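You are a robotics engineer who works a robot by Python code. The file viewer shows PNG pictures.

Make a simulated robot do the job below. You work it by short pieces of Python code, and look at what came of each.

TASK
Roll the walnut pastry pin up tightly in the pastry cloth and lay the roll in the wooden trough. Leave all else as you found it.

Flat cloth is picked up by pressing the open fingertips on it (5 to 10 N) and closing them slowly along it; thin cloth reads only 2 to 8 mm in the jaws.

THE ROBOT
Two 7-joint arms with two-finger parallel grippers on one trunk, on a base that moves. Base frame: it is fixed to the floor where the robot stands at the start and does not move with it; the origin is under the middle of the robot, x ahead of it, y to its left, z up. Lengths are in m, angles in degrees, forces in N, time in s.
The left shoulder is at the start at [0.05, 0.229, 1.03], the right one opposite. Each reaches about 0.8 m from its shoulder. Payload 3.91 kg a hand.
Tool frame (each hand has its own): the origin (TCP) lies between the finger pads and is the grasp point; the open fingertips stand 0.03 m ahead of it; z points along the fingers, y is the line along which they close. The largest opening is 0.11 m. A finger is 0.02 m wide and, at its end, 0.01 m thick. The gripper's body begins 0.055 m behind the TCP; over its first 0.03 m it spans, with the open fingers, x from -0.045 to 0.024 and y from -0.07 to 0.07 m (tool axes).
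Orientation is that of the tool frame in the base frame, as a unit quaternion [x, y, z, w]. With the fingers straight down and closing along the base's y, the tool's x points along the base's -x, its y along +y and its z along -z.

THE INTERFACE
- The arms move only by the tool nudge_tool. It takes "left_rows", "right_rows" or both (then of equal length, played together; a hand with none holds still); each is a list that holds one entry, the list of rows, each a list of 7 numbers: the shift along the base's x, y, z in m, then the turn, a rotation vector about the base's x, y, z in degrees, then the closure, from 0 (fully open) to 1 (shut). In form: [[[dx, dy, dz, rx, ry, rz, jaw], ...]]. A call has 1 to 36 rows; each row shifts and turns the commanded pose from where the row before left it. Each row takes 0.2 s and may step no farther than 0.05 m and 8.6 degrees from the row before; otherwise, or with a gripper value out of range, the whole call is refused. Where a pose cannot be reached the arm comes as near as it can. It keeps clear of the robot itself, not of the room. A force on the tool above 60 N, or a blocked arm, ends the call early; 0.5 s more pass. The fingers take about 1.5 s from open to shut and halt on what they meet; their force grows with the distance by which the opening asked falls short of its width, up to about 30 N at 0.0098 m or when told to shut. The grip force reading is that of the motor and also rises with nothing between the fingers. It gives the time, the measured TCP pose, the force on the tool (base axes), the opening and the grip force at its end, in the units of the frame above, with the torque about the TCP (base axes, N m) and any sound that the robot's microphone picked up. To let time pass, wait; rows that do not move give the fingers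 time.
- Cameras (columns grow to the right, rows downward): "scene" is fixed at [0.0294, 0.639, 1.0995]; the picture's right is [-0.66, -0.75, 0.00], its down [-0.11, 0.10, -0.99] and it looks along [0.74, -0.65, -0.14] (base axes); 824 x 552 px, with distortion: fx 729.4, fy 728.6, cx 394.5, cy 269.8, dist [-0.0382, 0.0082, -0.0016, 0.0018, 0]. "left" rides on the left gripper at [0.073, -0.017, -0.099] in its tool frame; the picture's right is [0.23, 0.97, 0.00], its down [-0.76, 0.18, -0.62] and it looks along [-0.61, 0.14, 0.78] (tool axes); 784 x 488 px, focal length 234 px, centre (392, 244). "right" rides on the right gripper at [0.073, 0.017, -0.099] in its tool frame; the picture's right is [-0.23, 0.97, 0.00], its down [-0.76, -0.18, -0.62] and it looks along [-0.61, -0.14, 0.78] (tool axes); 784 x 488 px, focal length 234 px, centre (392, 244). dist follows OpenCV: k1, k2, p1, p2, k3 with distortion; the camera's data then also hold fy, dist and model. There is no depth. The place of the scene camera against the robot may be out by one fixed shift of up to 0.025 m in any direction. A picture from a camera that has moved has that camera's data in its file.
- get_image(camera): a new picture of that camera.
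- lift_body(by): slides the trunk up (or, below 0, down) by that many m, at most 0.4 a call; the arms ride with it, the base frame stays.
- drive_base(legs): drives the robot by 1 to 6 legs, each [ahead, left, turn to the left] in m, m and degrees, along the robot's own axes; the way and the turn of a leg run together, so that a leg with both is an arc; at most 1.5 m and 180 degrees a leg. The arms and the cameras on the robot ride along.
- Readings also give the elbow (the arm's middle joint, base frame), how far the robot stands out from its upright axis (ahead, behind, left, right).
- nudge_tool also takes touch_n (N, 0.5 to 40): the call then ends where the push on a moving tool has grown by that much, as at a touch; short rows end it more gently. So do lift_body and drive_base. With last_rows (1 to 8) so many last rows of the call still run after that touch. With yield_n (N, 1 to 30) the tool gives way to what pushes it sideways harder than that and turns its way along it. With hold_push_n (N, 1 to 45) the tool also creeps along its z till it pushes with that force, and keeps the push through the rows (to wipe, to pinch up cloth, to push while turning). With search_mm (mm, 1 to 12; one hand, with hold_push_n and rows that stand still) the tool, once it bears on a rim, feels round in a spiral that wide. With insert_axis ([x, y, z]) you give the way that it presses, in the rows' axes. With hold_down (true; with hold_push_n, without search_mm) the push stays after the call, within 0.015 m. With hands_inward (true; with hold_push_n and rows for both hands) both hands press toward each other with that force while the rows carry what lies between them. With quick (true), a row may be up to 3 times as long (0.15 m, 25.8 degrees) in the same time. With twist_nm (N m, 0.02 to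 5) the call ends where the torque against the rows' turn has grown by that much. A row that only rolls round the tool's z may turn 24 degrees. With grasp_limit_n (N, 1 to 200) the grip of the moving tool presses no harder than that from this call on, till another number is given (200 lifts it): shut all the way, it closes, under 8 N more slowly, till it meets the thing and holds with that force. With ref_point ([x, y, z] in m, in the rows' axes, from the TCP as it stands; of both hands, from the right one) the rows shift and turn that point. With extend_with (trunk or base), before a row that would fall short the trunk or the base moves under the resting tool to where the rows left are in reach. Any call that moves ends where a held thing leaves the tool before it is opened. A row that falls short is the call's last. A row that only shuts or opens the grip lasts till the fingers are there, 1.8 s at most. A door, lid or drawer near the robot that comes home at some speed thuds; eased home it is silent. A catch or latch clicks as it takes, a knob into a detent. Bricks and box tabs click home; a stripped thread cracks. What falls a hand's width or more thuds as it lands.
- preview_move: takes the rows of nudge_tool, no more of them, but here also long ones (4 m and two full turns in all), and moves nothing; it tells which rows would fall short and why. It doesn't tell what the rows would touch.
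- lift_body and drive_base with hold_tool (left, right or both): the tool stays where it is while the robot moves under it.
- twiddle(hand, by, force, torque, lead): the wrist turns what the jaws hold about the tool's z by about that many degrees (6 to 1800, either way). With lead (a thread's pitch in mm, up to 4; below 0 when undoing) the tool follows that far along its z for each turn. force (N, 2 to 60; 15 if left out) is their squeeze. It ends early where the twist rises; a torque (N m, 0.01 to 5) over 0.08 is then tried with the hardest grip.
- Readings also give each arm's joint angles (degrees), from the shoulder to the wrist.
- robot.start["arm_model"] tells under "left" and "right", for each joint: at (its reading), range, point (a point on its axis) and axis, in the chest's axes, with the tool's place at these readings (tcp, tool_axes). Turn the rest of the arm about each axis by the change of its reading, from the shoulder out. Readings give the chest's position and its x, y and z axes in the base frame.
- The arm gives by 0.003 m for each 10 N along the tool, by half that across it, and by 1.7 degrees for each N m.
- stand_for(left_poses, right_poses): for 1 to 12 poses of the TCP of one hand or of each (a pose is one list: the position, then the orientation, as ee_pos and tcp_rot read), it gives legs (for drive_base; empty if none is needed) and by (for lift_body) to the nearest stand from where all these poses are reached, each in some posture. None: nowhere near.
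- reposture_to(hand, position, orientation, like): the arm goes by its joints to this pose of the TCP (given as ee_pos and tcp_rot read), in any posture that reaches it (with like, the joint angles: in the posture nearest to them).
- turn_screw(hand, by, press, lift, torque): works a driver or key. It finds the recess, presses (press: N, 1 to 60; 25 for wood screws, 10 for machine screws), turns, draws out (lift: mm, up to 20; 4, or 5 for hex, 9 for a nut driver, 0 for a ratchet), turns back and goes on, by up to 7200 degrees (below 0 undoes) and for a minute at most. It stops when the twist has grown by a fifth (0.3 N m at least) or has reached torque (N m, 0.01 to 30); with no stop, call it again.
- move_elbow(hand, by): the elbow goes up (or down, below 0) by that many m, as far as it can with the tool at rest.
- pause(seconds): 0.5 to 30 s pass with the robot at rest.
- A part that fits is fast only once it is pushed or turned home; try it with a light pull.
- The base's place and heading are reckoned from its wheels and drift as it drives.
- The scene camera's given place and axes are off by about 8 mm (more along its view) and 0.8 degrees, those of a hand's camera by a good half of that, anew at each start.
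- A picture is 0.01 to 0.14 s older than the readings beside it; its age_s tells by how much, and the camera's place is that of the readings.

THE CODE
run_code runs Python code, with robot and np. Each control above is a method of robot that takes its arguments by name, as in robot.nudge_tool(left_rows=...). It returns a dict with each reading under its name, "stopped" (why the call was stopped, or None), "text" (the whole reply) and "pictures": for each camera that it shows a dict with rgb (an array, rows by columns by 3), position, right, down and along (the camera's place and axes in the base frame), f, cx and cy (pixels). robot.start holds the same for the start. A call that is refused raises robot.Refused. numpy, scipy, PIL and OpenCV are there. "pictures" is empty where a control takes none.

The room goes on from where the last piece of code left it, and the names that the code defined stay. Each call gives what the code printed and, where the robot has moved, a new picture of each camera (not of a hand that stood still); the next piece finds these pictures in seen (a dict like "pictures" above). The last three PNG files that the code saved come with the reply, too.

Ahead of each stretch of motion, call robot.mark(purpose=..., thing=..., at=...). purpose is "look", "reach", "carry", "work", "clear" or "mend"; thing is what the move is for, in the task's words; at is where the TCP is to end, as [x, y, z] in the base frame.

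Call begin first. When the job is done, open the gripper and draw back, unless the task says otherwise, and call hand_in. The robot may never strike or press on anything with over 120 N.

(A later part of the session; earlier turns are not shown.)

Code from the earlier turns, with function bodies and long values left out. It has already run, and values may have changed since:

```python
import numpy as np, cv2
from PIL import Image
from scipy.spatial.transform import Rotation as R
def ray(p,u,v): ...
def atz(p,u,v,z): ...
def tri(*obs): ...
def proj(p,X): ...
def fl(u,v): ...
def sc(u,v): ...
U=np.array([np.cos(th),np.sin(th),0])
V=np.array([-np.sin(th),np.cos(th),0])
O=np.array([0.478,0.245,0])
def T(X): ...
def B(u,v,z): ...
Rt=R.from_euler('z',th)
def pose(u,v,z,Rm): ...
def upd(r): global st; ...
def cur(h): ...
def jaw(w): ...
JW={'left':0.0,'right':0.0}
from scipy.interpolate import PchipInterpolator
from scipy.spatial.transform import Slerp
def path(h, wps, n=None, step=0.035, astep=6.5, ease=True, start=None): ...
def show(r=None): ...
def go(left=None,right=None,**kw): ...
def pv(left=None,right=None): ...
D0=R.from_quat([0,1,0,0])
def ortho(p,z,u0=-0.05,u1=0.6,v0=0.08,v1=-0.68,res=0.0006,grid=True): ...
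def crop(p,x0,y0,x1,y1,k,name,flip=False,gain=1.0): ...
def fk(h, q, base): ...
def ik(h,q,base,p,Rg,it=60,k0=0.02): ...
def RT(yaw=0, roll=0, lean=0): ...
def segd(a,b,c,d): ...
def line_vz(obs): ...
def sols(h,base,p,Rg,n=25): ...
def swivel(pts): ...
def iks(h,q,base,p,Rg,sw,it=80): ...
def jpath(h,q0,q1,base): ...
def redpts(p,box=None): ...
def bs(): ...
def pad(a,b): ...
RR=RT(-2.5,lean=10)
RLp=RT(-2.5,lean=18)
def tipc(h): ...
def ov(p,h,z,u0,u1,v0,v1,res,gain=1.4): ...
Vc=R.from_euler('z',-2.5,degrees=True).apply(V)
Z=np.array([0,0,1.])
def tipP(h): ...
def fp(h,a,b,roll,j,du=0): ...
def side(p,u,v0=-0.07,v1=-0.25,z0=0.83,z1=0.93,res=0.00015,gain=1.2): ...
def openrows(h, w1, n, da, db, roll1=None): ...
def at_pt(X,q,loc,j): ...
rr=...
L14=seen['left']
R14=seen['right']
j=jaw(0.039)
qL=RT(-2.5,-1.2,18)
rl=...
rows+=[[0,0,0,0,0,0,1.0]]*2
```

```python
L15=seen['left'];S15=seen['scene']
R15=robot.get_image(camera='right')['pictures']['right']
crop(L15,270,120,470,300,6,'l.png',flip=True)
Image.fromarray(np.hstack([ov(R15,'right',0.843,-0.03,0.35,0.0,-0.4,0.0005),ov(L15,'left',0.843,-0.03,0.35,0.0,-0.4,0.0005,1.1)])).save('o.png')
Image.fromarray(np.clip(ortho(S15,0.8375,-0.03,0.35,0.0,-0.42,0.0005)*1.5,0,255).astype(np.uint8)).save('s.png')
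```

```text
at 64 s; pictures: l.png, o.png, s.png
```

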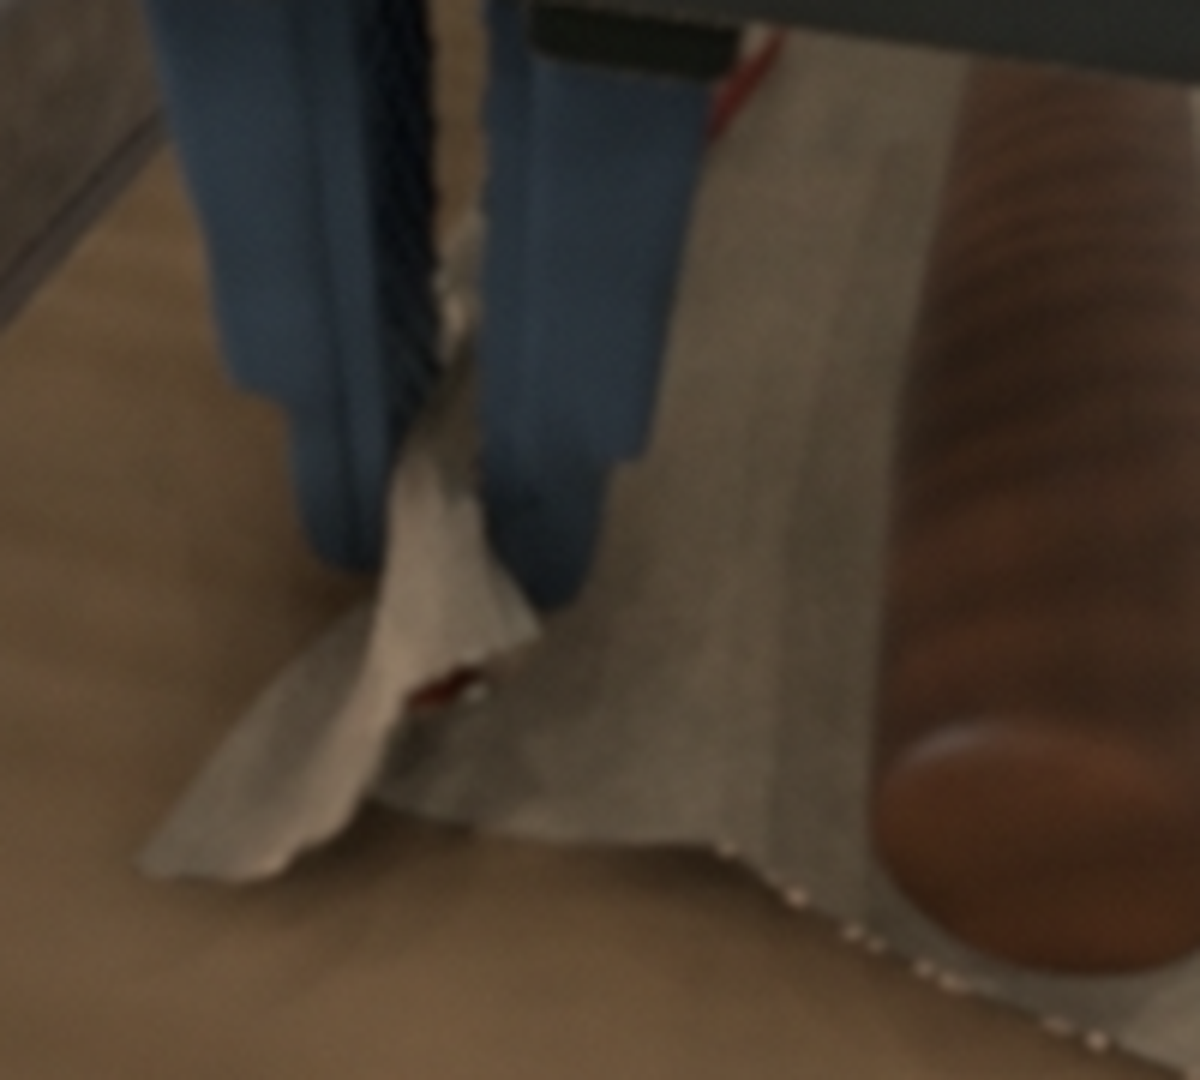

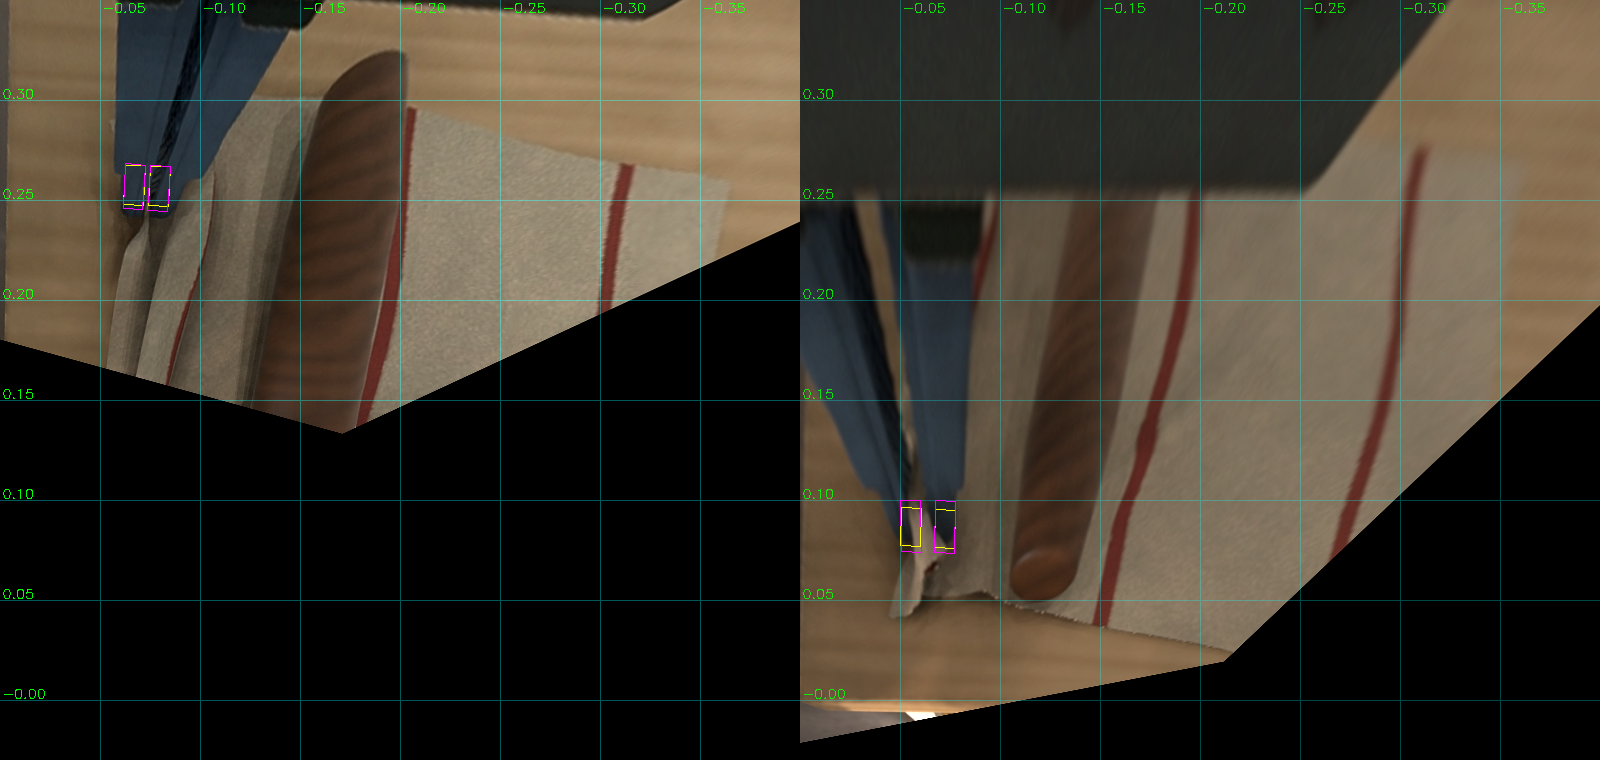

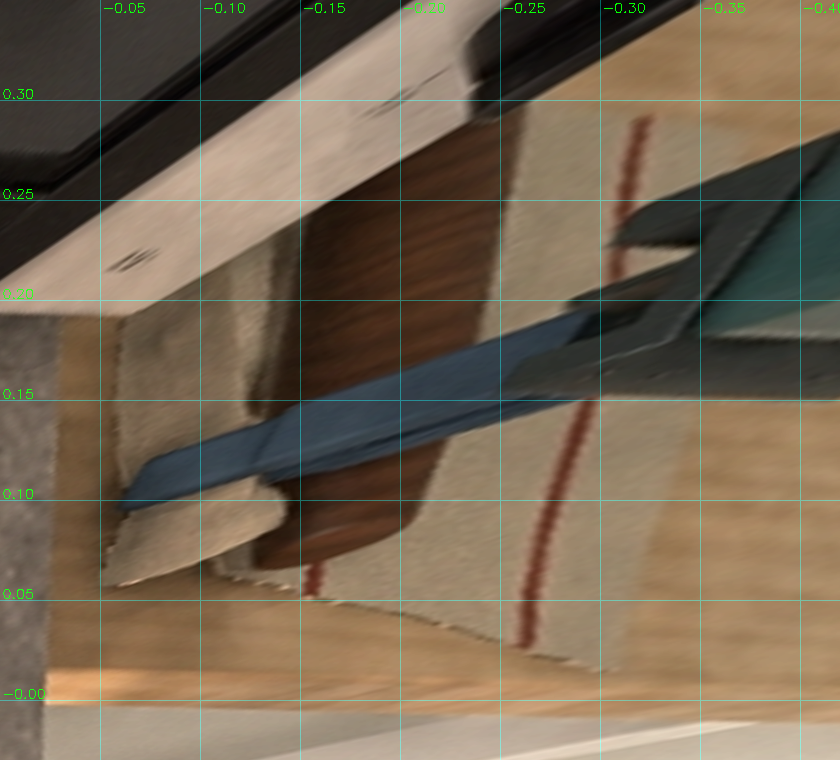

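```python
YP=-10.
def frame(y):
    r=R.from_euler('z',y,degrees=True);return r.apply(U),r.apply(V)
Up,Vp=frame(YP)
def PB(a,b,z): return O+a*Up+b*Vp+z*Z
def PT(X): X=np.array(X)-O;return np.array([X@Up,X@Vp,X[2]]).round(4)
def RP(roll=0,lean=0,yaw=0,y=None): return Rt*R.from_euler('z',YP if y is None else y,degrees=True)*R.from_euler('x',roll,degrees=True)*R.from_euler('y',-lean,degrees=True)*R.from_euler('z',yaw,degrees=True)*D0
def tp(a,b,z,q,j): return (PB(a,b,z)-q.apply([0,0,0.03]),q,j)
print(PT(tipP('left')),PT(tipP('right')))
ZT=0.842
wl=[tp(0.097,-0.053,ZT+0.017,RP(0,18,y=-4),1),tp(0.099,-0.063,ZT+0.033,RP(1,18,y=-6),1),tp(0.101,-0.078,ZT+0.043,RP(2,18,y=-8),1),tp(0.102,-0.103,ZT+0.045,RP(3,18),1),tp(0.102,-0.138,ZT+0.044,RP(3,18),1),tp(0.102,-0.172,ZT+0.042,RP(2,18),1)]
wr=[tp(0.266,-0.036,ZT+0.022,RP(0,10,y=-4),1),tp(0.267,-0.052,ZT+0.043,RP(1,10,y=-6),1),tp(0.268,-0.075,ZT+0.055,RP(3,10,y=-8),1),tp(0.269,-0.110,ZT+0.057,RP(6,10),1),tp(0.268,-0.155,ZT+0.052,RP(8,10),1),tp(0.267,-0.197,ZT+0.045,RP(8,10),1)]
def path2(wl,wr,n,ease=True):
    # both hands pass their waypoints at the same times
    out=[];c=[0];pl=[cur('left')[0]]+[w[0] for w in wl];pr=[cur('right')[0]]+[w[0] for w in wr]
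    for i in range(1,len(pl)): c.append(c[-1]+max(np.linalg.norm(pl[i]-pl[i-1]),np.linalg.norm(pr[i]-pr[i-1]),0.003))
    c=np.array(c);w=np.ones(n)
    if ease: w[0]=w[-1]=0.35;w[1]=w[-2]=0.75
    s=np.clip(np.concatenate([[0],np.cumsum(w)])/w.sum()*c[-1],0,c[-1])
    for h,ws,ps in(('left',wl,pl),('right',wr,pr)):
        Pp=PchipInterpolator(c,np.array(ps))(s);Q=Slerp(c,R.concatenate([cur(h)[1]]+[x[1] for x in ws]))(s);J=np.interp(s,c,[JW[h]]+[x[2] for x in ws])
        out.append([[*map(float,Pp[i]-Pp[i-1]),*map(float,(Q[i]*Q[i-1].inv()).as_rotvec(degrees=True)),float(J[i])] for i in range(1,n+1)])
    return out
rl,rr=path2(wl,wr,24)
pv(left=rl,right=rr)
robot.mark(purpose='work',thing='pastry cloth',at=list(wr[-1][0]))
r=go(left=rl,right=rr);print(PT(tipP('left')),PT(tipP('right')))
```

```text
[ 0.0957 -0.0482  0.8434] [ 0.266  -0.0278  0.8416]
every row is in reach
stopped: None
left T [ 0.062 -0.185  0.91 ] z-axis [ 0.31 -0.01 -0.95] F [-0.1  0.2 -0.8] w 0.0065 g 15.6 elb [0.    0.119 1.103] [104.2, -7.5, -92.3, 86.9, 86.5, -87.3, 83.9]
right T [ 0.223 -0.244  0.913] z-axis [ 0.18  0.1  -0.98] F [-0.2  0.3 -0.8] w 0.0023 g 3.9 elb [-0.041 -0.455  1.076] [100.7, 38.3, -93.9, 82.0, -85.3, 82.5, -125.0]
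[ 0.1021 -0.1698  0.8815] [ 0.2667 -0.1977  0.8837]
at 69 s; pictures: scene, right, left
```

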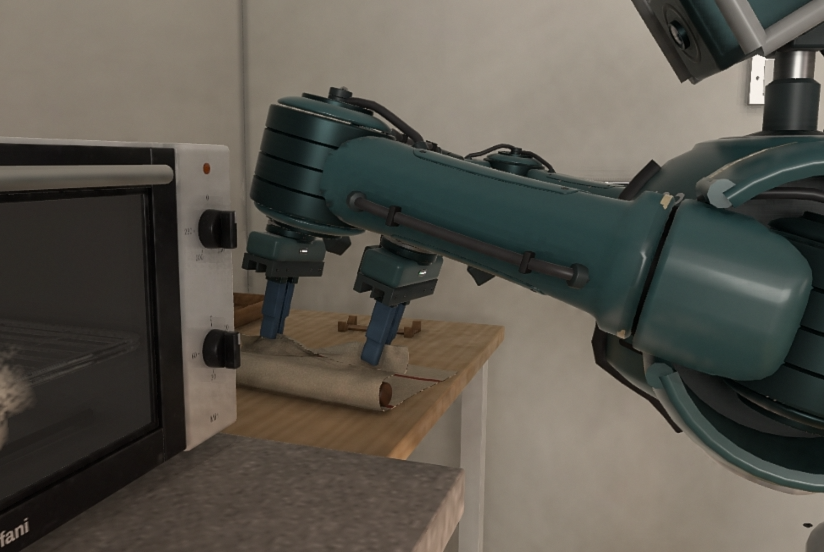

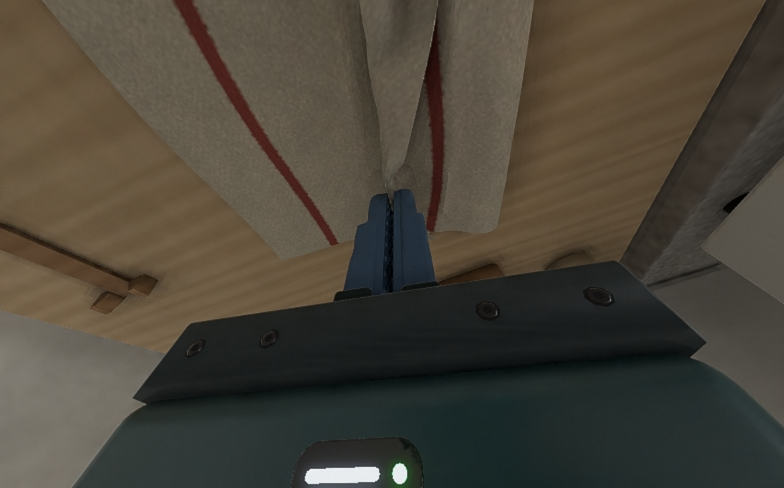

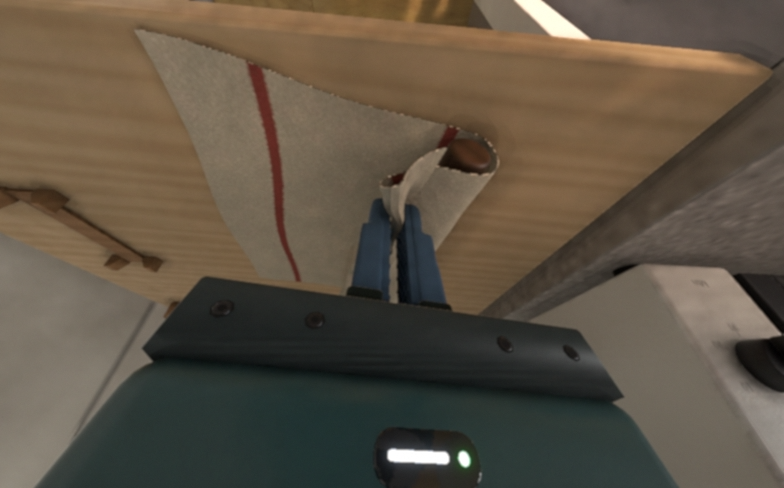

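```python
L16=seen['left'];R16=seen['right'];S16=seen['scene']
def orthoP(p,z,a0=0.0,a1=0.36,b0=-0.05,b1=-0.37,res=0.00045,gain=1.3):
    global U,V
    U0,V0=U,V;U,V=Up,Vp
    try: im=ortho(p,z,a0,a1,b0,b1,res)
    finally: U,V=U0,V0
    return np.clip(im*float(gain),0,255).astype(np.uint8)
def sideP(p,a,b0,b1,**k):
    global U,V
    U0,V0=U,V;U,V=Up,Vp
    try: im=side(p,a,b0,b1,**k)
    finally: U,V=U0,V0
    return im
crop(L16,330,100,530,280,6,'l.png',flip=True)
crop(S16,230,310,450,430,7,'s.png',gain=1.5)
Image.fromarray(np.hstack([orthoP(R16,0.843,gain=1.5),orthoP(L16,0.843,gain=1.1)])).save('o.png')
```

```text
at 69 s; pictures: l.png, s.png, o.png
```

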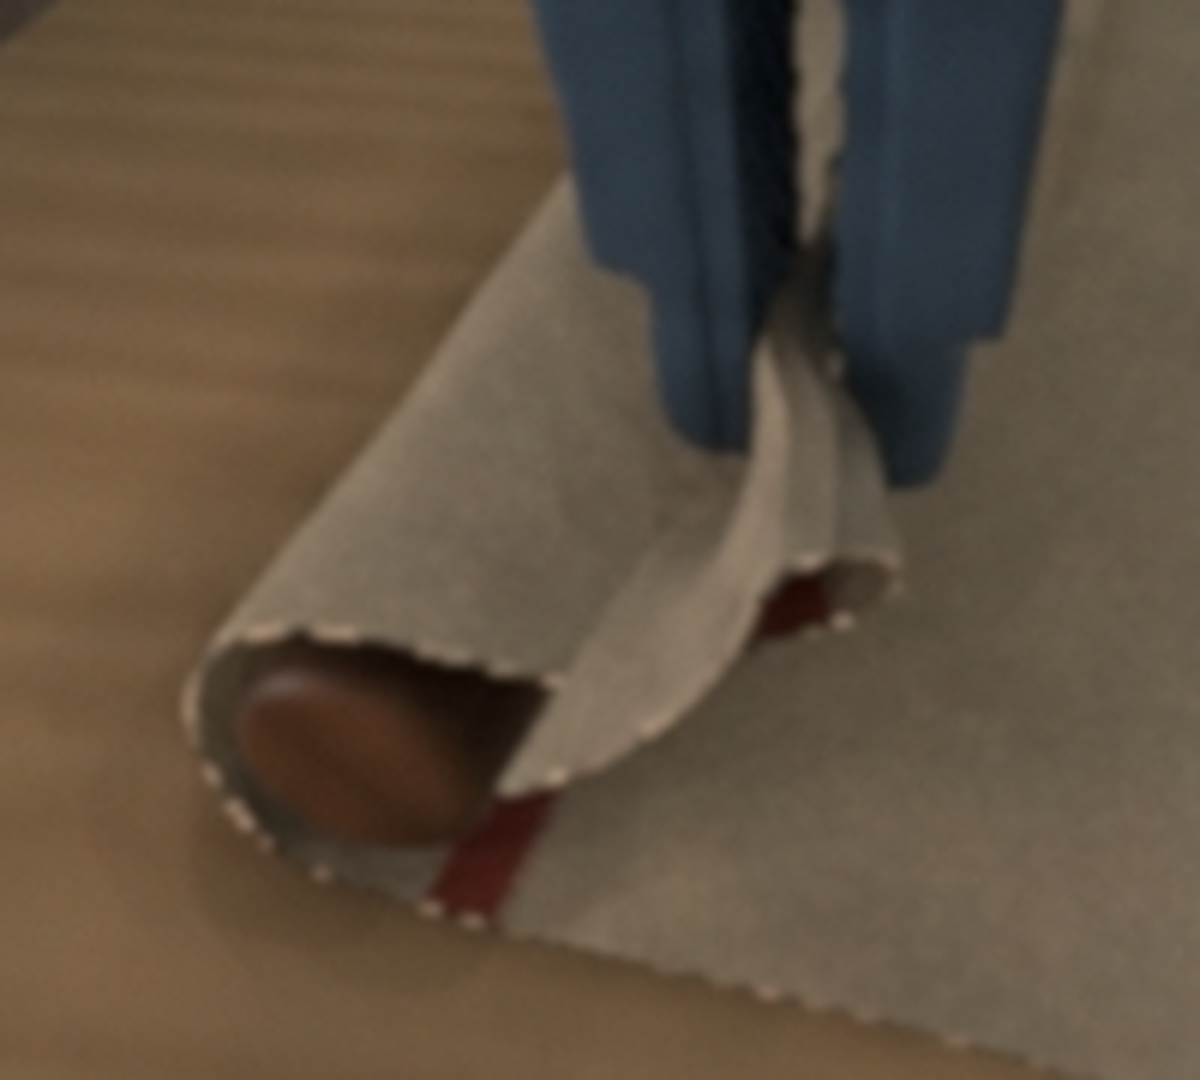

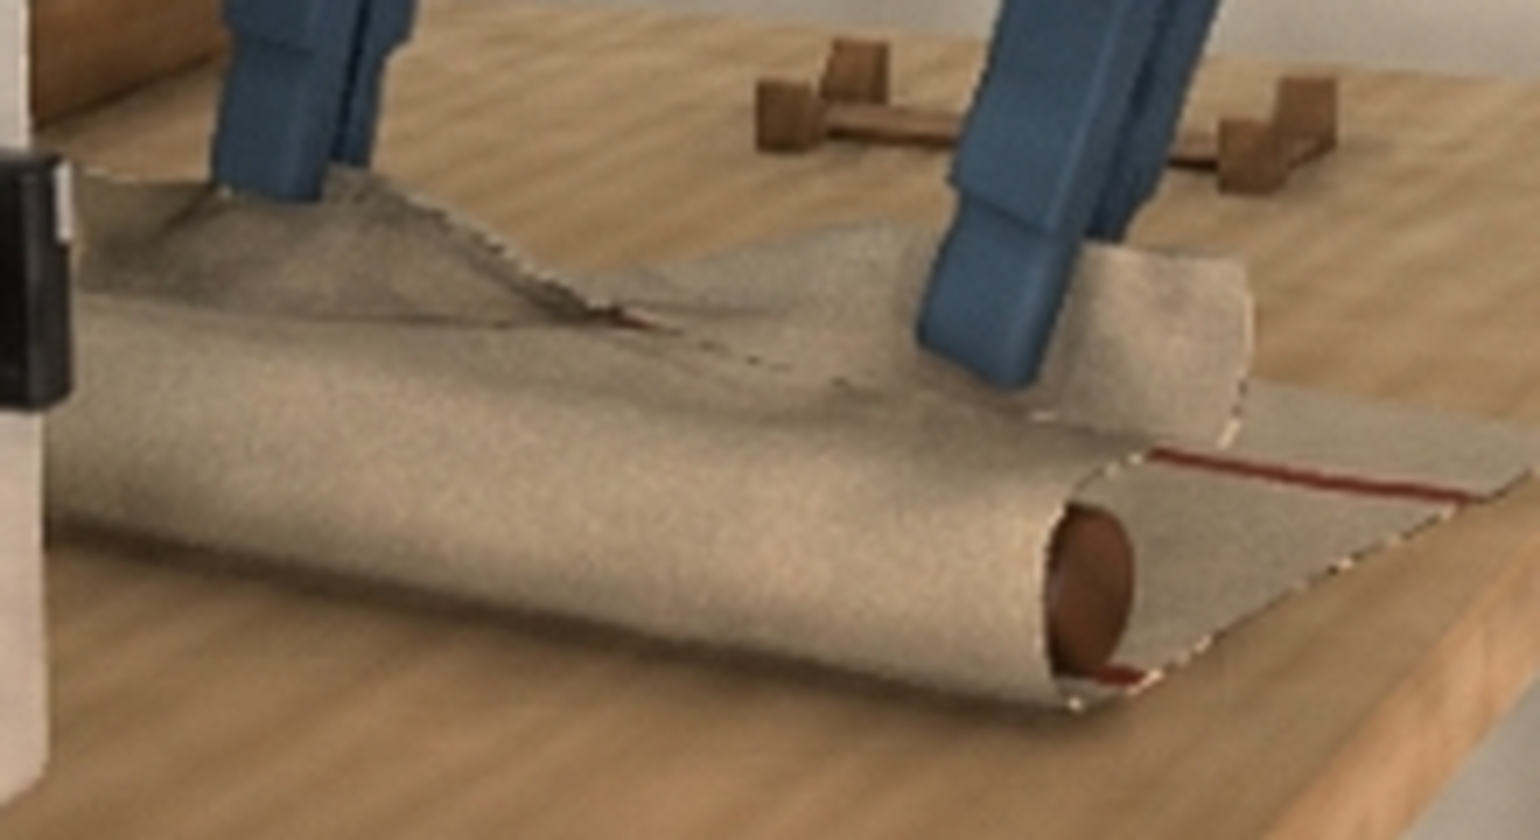

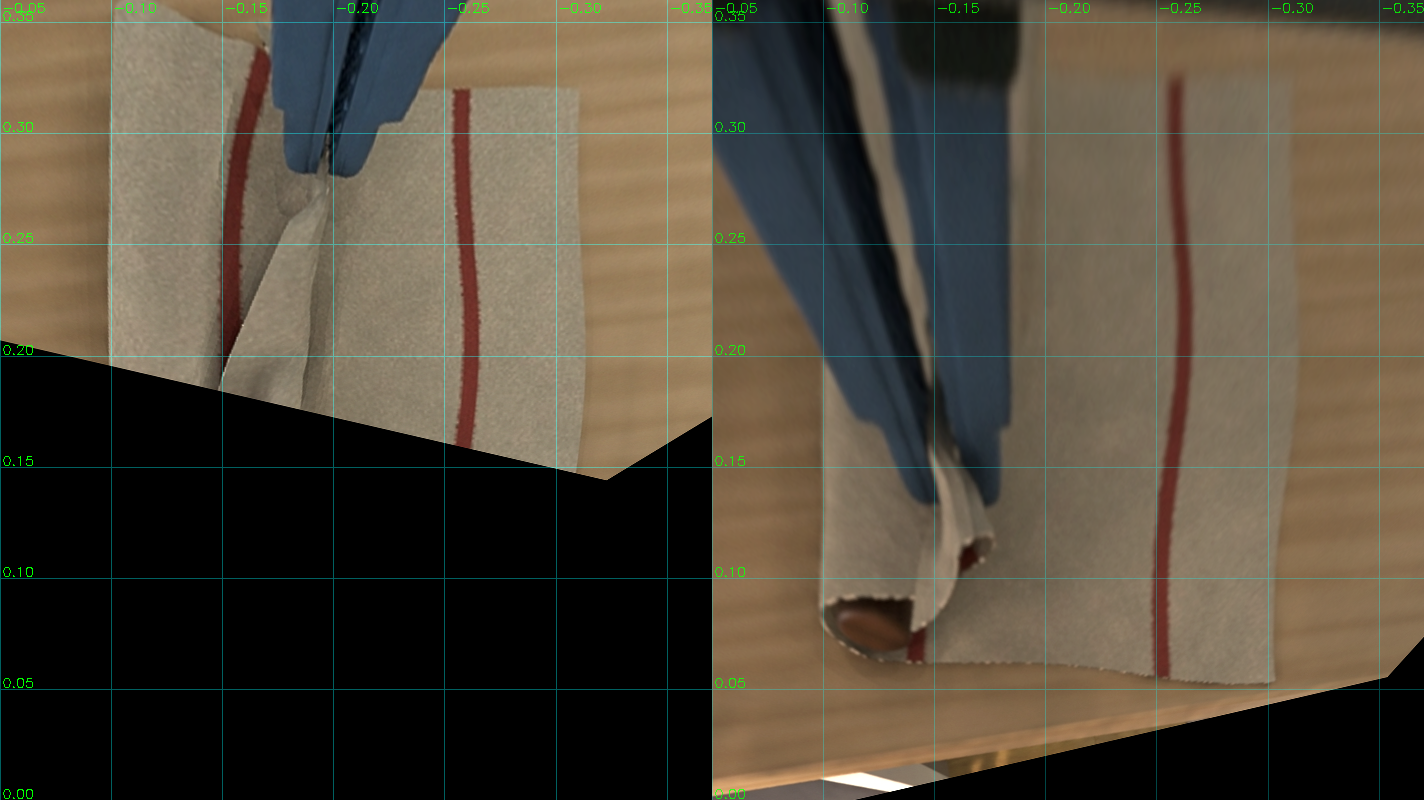

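```python
wl=[tp(0.102,-0.189,ZT+0.026,RP(-1,18),1),tp(0.102,-0.201,ZT+0.007,RP(-5,18),1)]
wr=[tp(0.267,-0.216,ZT+0.034,RP(8,10),1),tp(0.267,-0.229,ZT+0.02,RP(8,10),1)]
rl,rr=path2(wl,wr,10)
r=go(left=rl,right=rr);print(PT(tipP('left')),PT(tipP('right')))
```

```text
stopped: None
left T [ 0.056 -0.211  0.878] z-axis [ 0.29 -0.14 -0.95] F [ 0.5  0.8 -0.9] w 0.0066 g 15.7 elb [0.005 0.115 1.08 ] [100.1, -8.2, -94.5, 87.8, 82.2, -78.3, 88.0]
right T [ 0.218 -0.275  0.891] z-axis [ 0.2   0.1  -0.98] F [1.1 0.8 0.2] w 0.0023 g 4.2 elb [-0.053 -0.478  1.066] [99.0, 43.8, -95.1, 85.5, -86.9, 79.2, -127.0]
[ 0.1009 -0.201   0.8493] [ 0.2677 -0.2292  0.8618]
at 71 s; pictures: scene, right, left
```

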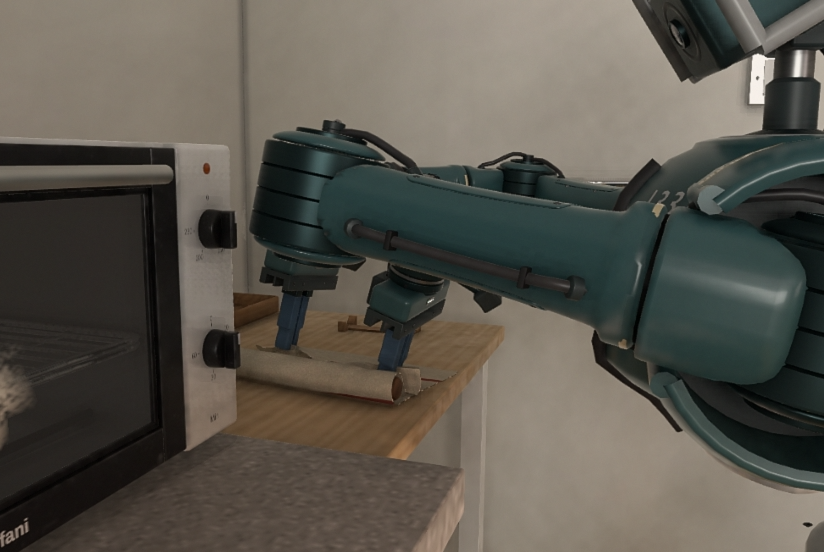

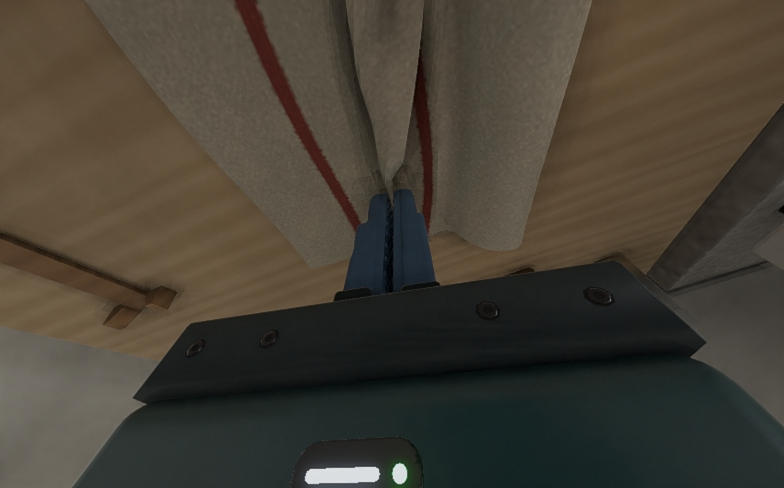

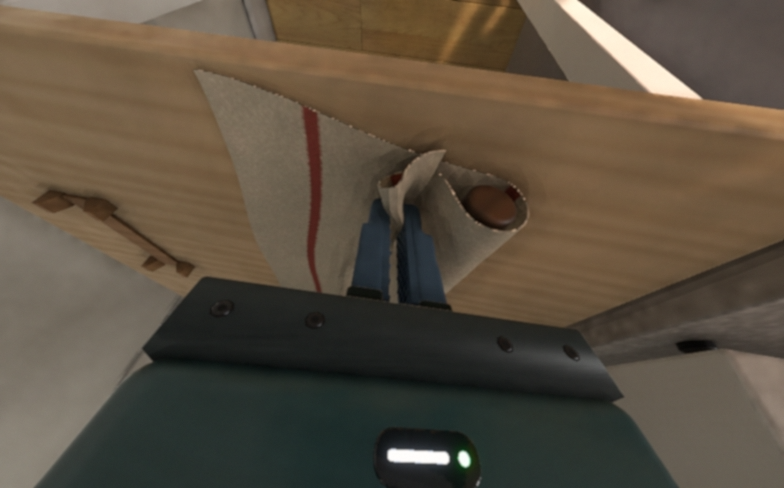

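```python
L17=seen['left'];R17=seen['right'];S17=seen['scene']
crop(L17,340,110,550,290,6,'l.png',flip=True)
Image.fromarray(np.hstack([orthoP(R17,0.843,gain=1.5),orthoP(L17,0.843,gain=1.1)])).save('o.png')
```

```text
at 71 s; pictures: l.png, o.png
```

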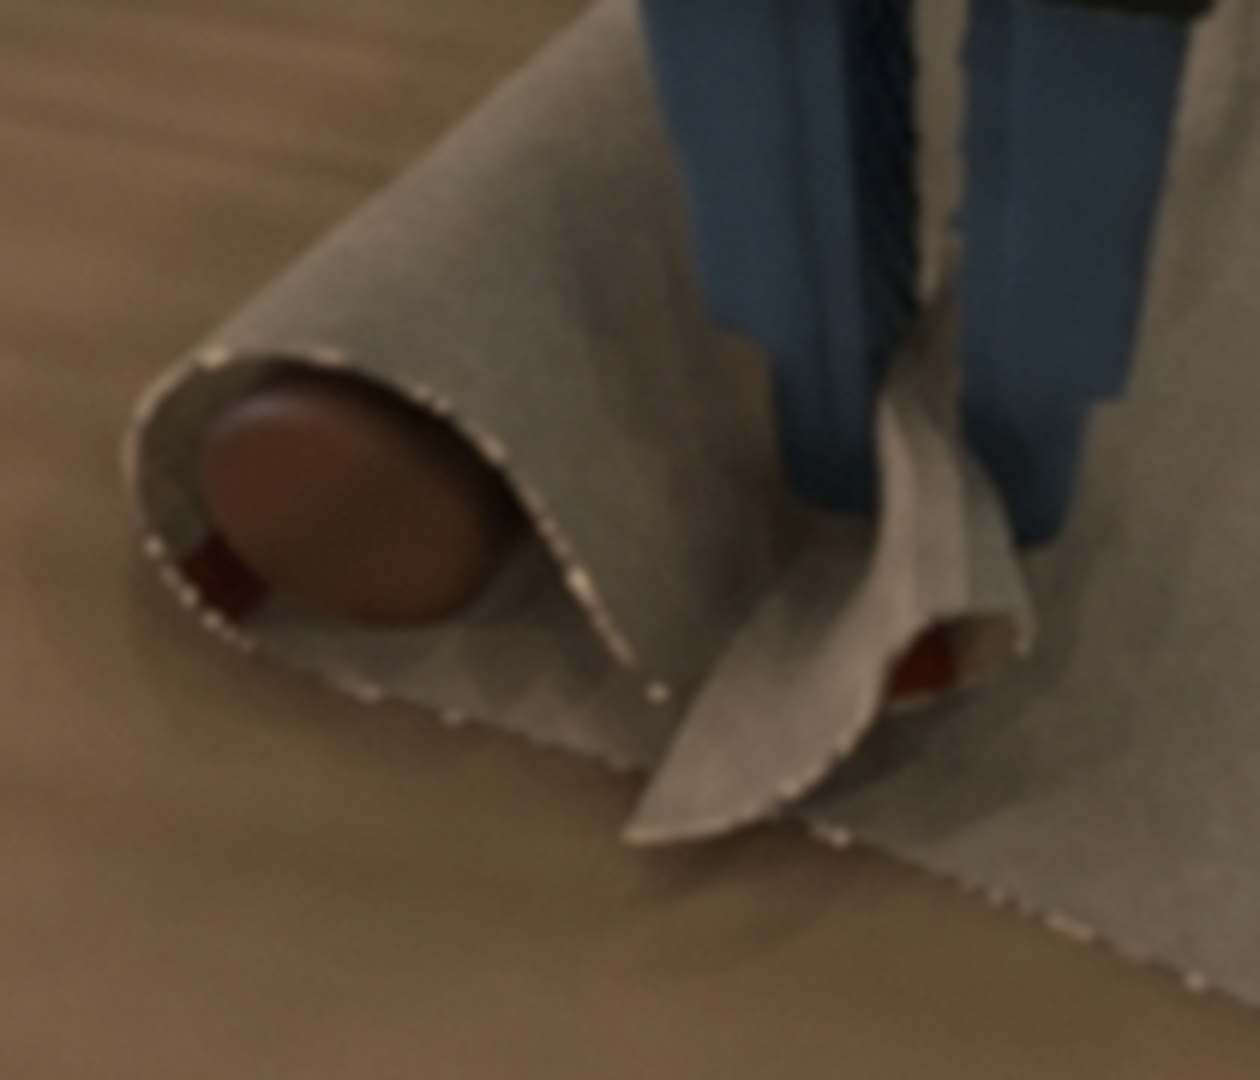

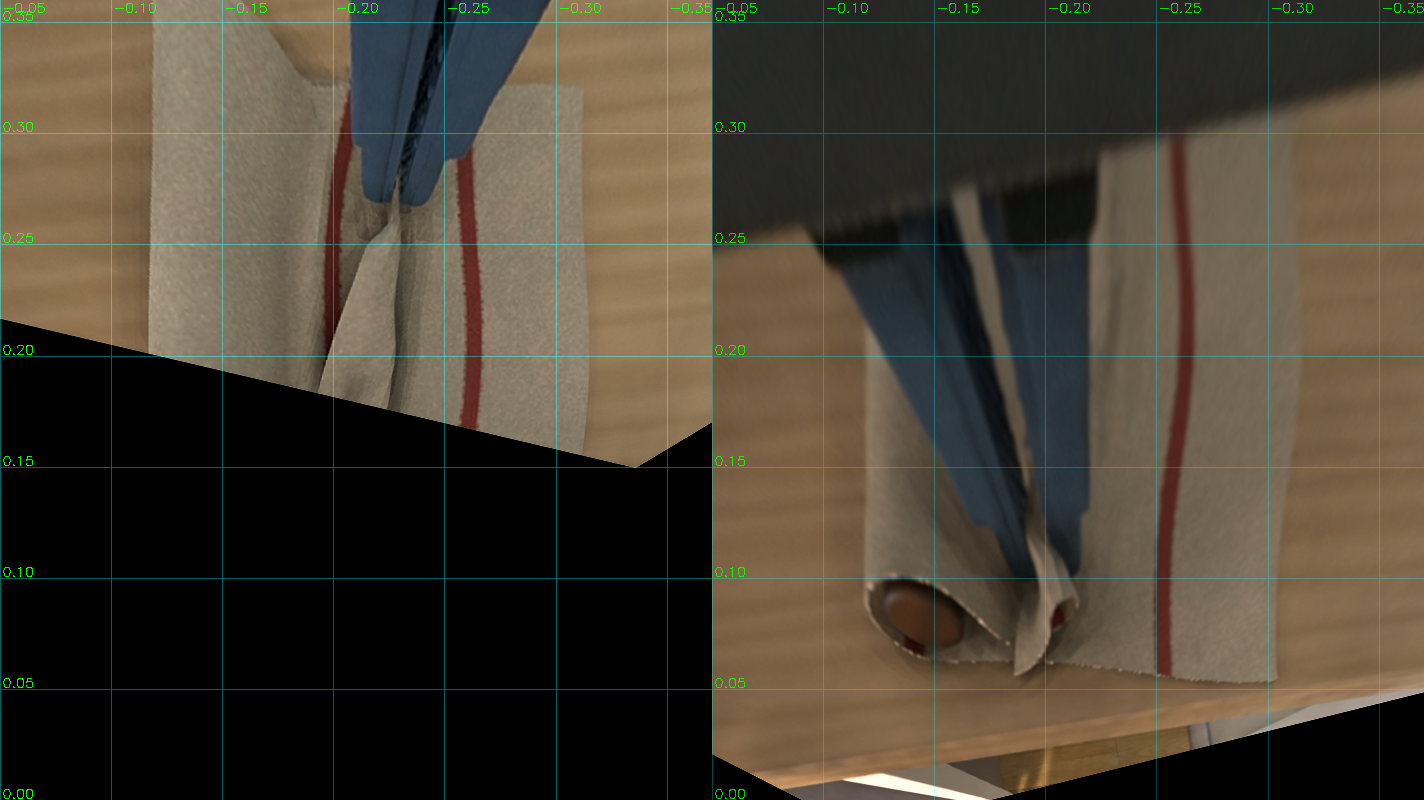

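```python
def rear(a,b,z,q,w): return (PB(a,b,z)-q.apply([0,w/2,0.03]),q,jaw(w))
wl=[rear(0.101,-0.200,ZT+0.011,RP(-10,18),0.025),rear(0.101,-0.210,ZT+0.013,RP(-16,18),0.045)]
wr=[tp(0.267,-0.236,ZT+0.02,RP(8,10),1),tp(0.267,-0.243,ZT+0.02,RP(8,10),1)]
rl,rr=path2(wl,wr,7);pv(left=rl,right=rr)
r=go(left=rl,right=rr)
```

```text
every row is in reach
stopped: None
left T [ 0.05  -0.237  0.888] z-axis [ 0.26 -0.31 -0.91] F [-0.4 -0.2 -0.1] w 0.0452 g 0.1 elb [0.007 0.124 1.065] [97.2, -6.5, -90.9, 89.1, 79.8, -71.6, 90.6]
right T [ 0.215 -0.289  0.891] z-axis [ 0.2   0.11 -0.97] F [-0.3  0.7 -0.3] w 0.0023 g 3.8 elb [-0.062 -0.491  1.061] [98.8, 46.2, -94.7, 86.7, -86.8, 78.8, -128.2]
at 73 s; pictures: scene, right, left
```

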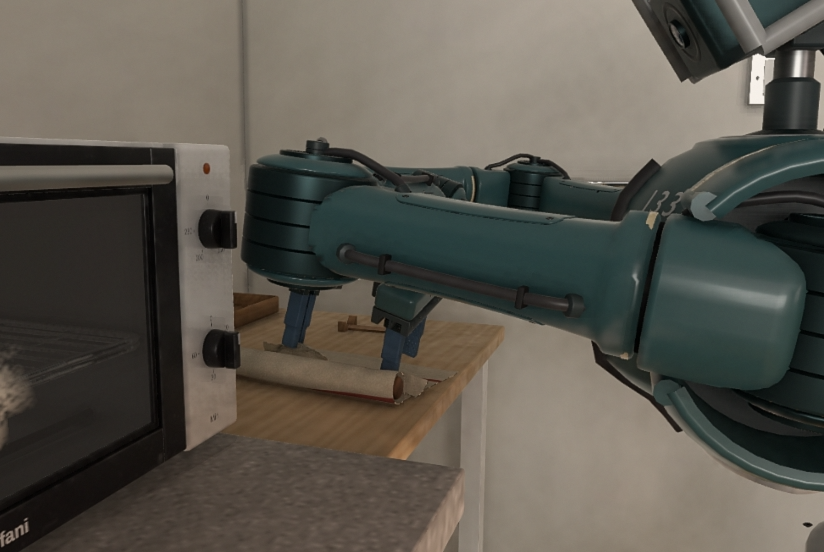

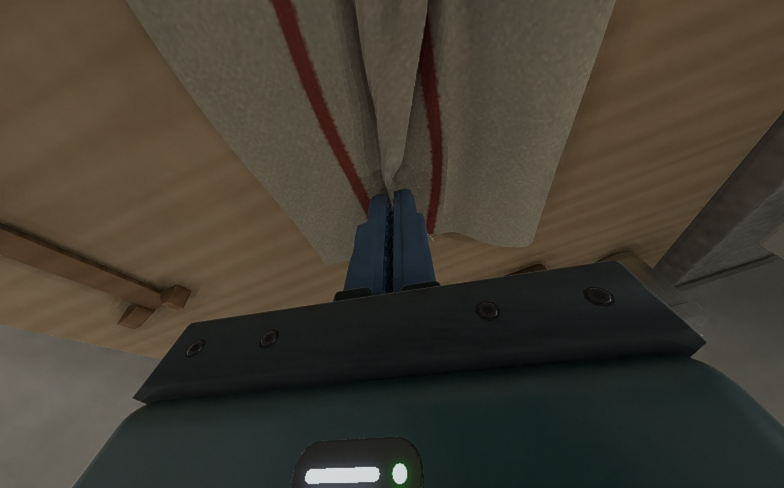

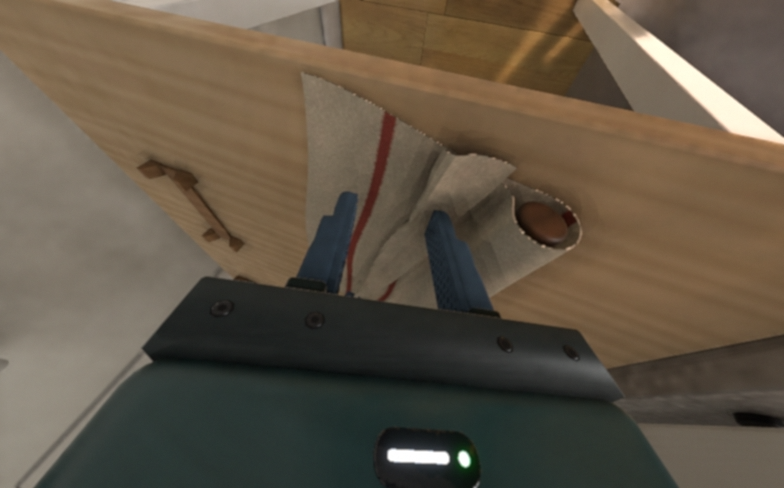

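```python
L18=seen['left'];R18=seen['right'];S18=seen['scene']
crop(L18,330,110,600,310,5,'l.png',flip=True)
Image.fromarray(np.hstack([orthoP(R18,0.848,gain=1.5),orthoP(L18,0.848,gain=1.1)])).save('o.png')
print([PT(x) for x in tipc('left')[0]])
```

```text
[array([ 0.0896, -0.2117,  0.8512]), array([ 0.0896, -0.202 ,  0.8484]), array([ 0.1086, -0.2003,  0.8543]), array([ 0.1087, -0.2099,  0.8571])]
at 73 s; pictures: l.png, o.png
```

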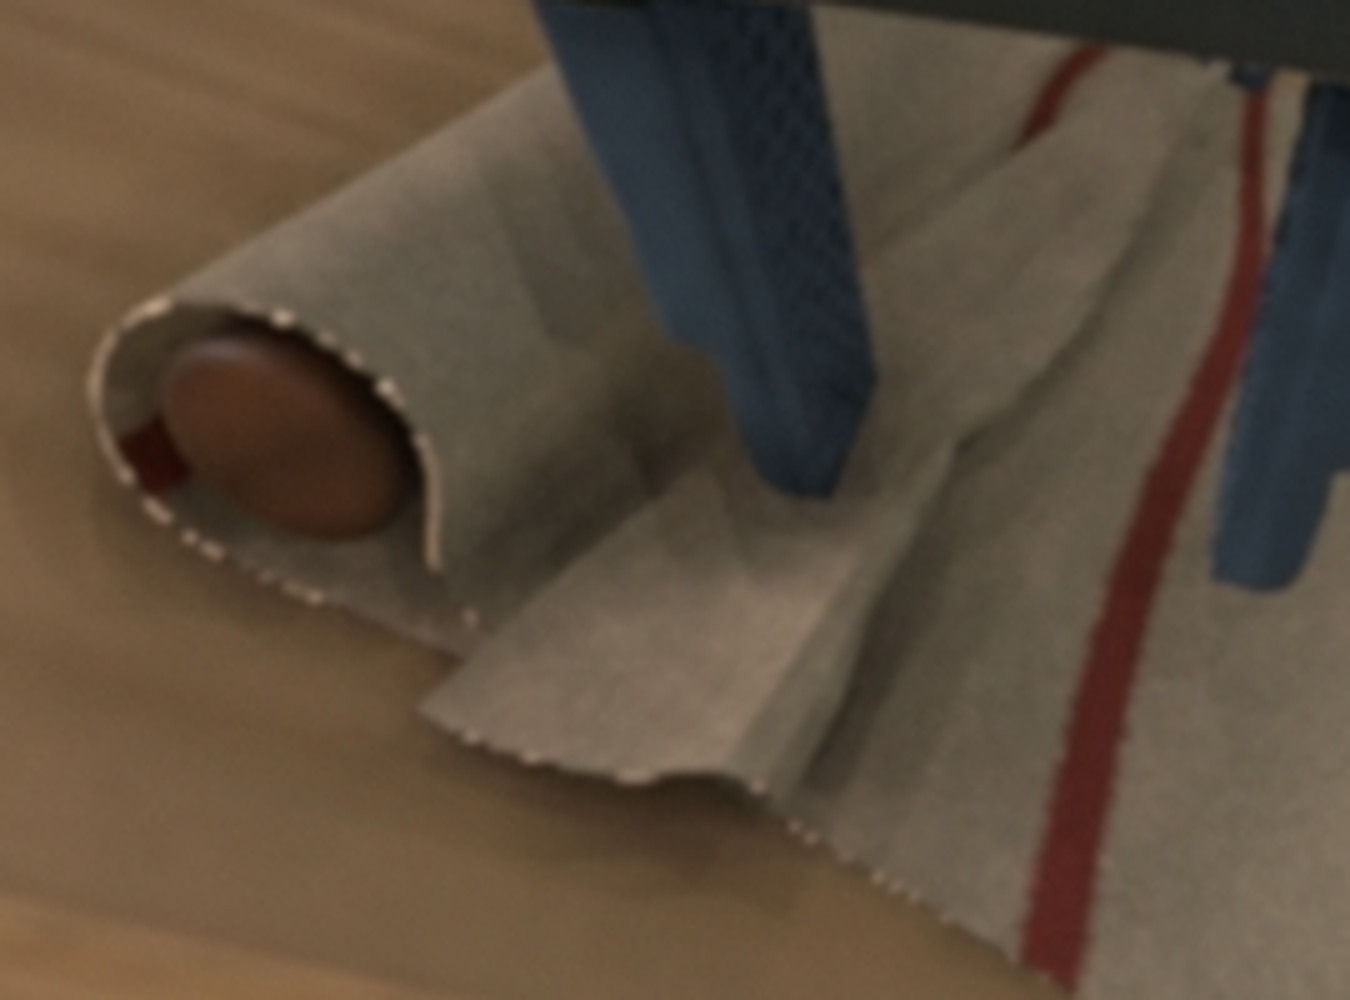

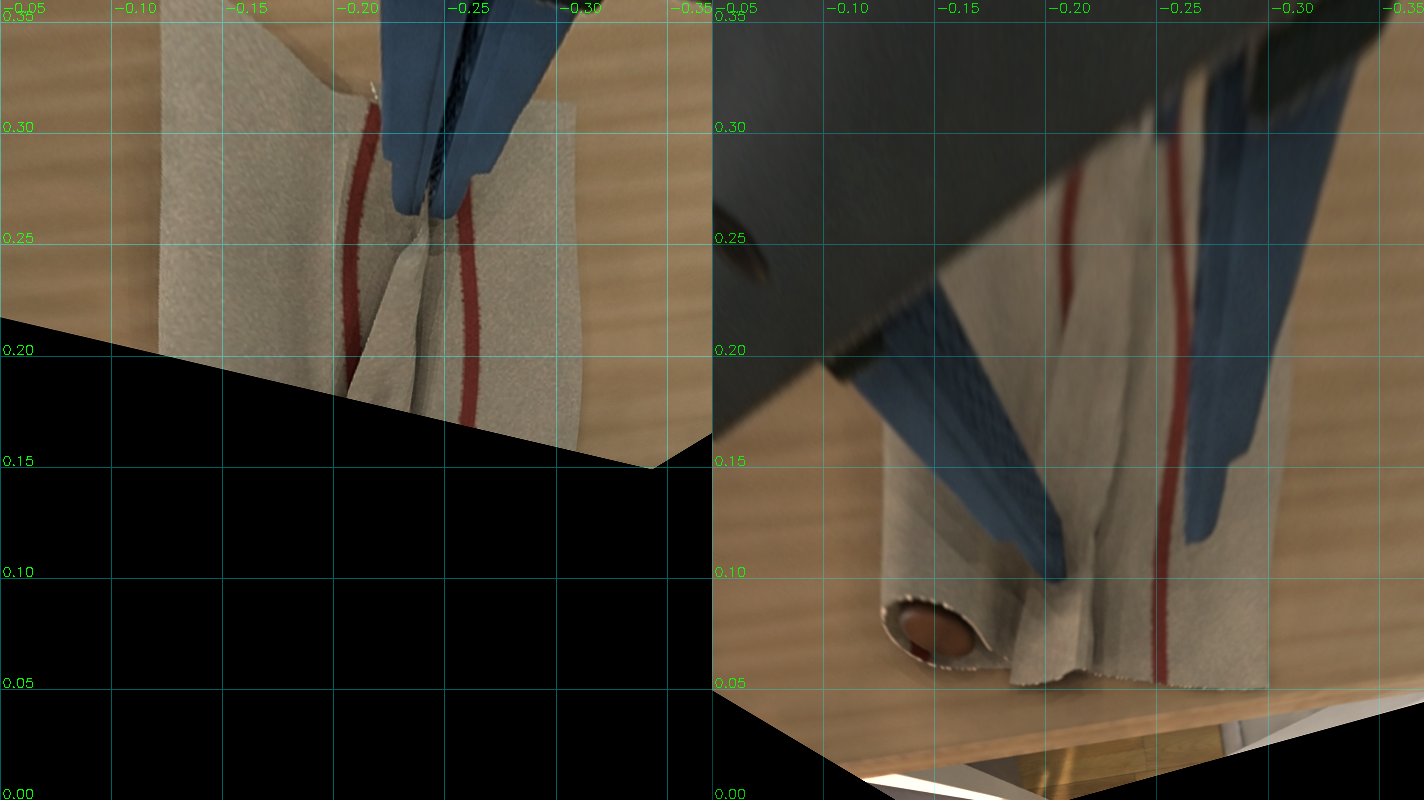

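```python
j=jaw(0.045)
r=go(left=[[*map(float,0.003*Vp-0.001*Z),0,0,0,j]]*2)
rows=[[0,0,0,0,0,0,j]]*3+[[*map(float,-d*Vp),0,0,0,j] for d in [0.003]+[0.005]*10+[0.003]]
r=go(left=rows,hold_push_n=2)
print([PT(x) for x in tipc('left')[0]])
```

```text
stopped: None
left T [ 0.053 -0.231  0.886] z-axis [ 0.26 -0.31 -0.91] F [ 0.   0.2 -1.1] w 0.0452 g 0.2 elb [0.008 0.129 1.064] [96.9, -5.3, -91.1, 90.1, 79.5, -71.4, 90.5]
right T [ 0.215 -0.288  0.891] z-axis [ 0.2   0.12 -0.97] F [ 0.4  0.2 -0.1] w 0.0023 g 4.1 elb [-0.064 -0.494  1.066] [98.8, 46.2, -94.7, 86.7, -86.8, 78.8, -128.2]
stopped: None
left T [ 0.046 -0.288  0.88 ] z-axis [ 0.26 -0.31 -0.91] F [ 0.4  0.3 -0.1] w 0.0454 g 0.2 elb [-0.003  0.071  1.06 ] [95.8, -16.1, -90.7, 78.3, 78.9, -71.8, 89.3]
right T [ 0.215 -0.288  0.891] z-axis [ 0.2   0.11 -0.97] F [ 0.5 -1.1  0.8] w 0.0023 g 3.8 elb [-0.064 -0.494  1.066] [98.8, 46.2, -94.8, 86.7, -86.8, 78.8, -128.2]
[array([ 0.0948, -0.2627,  0.8436]), array([ 0.0948, -0.2531,  0.8409]), array([ 0.1138, -0.2514,  0.8468]), array([ 0.1138, -0.261 ,  0.8495])]
at 77 s; pictures: scene, left
```

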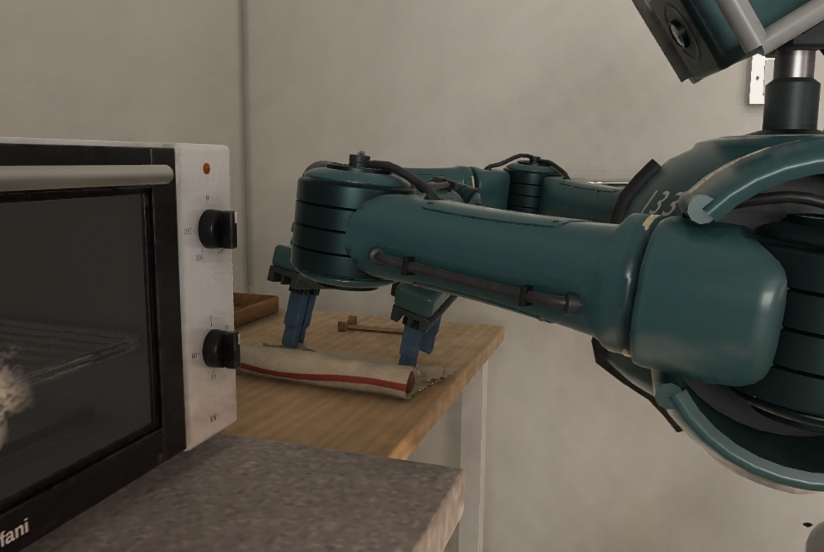

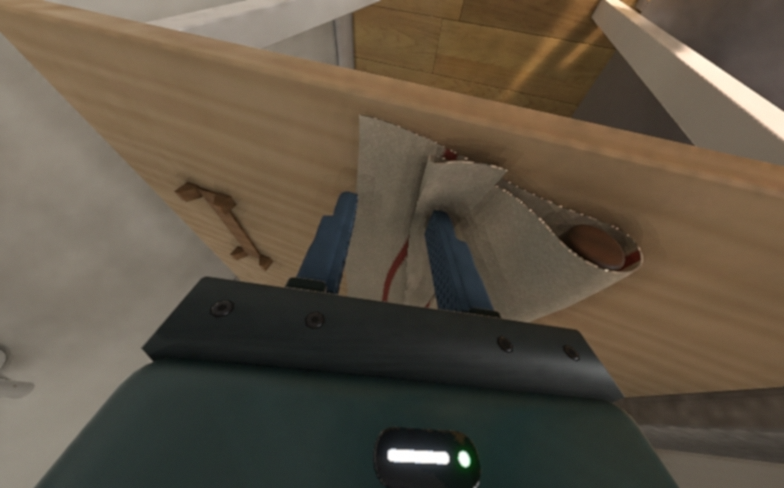

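```python
L19=seen['left'];S19=seen['scene'];R19=robot.get_image(camera='right')['pictures']['right']
crop(L19,340,100,660,330,5,'l.png',flip=True)
crop(S19,230,310,470,420,6,'s.png',gain=1.5)
Image.fromarray(np.hstack([orthoP(R19,0.848,gain=1.5),orthoP(L19,0.848,gain=1.1)])).save('o.png')
```

```text
at 77 s; pictures: l.png, s.png, o.png
```

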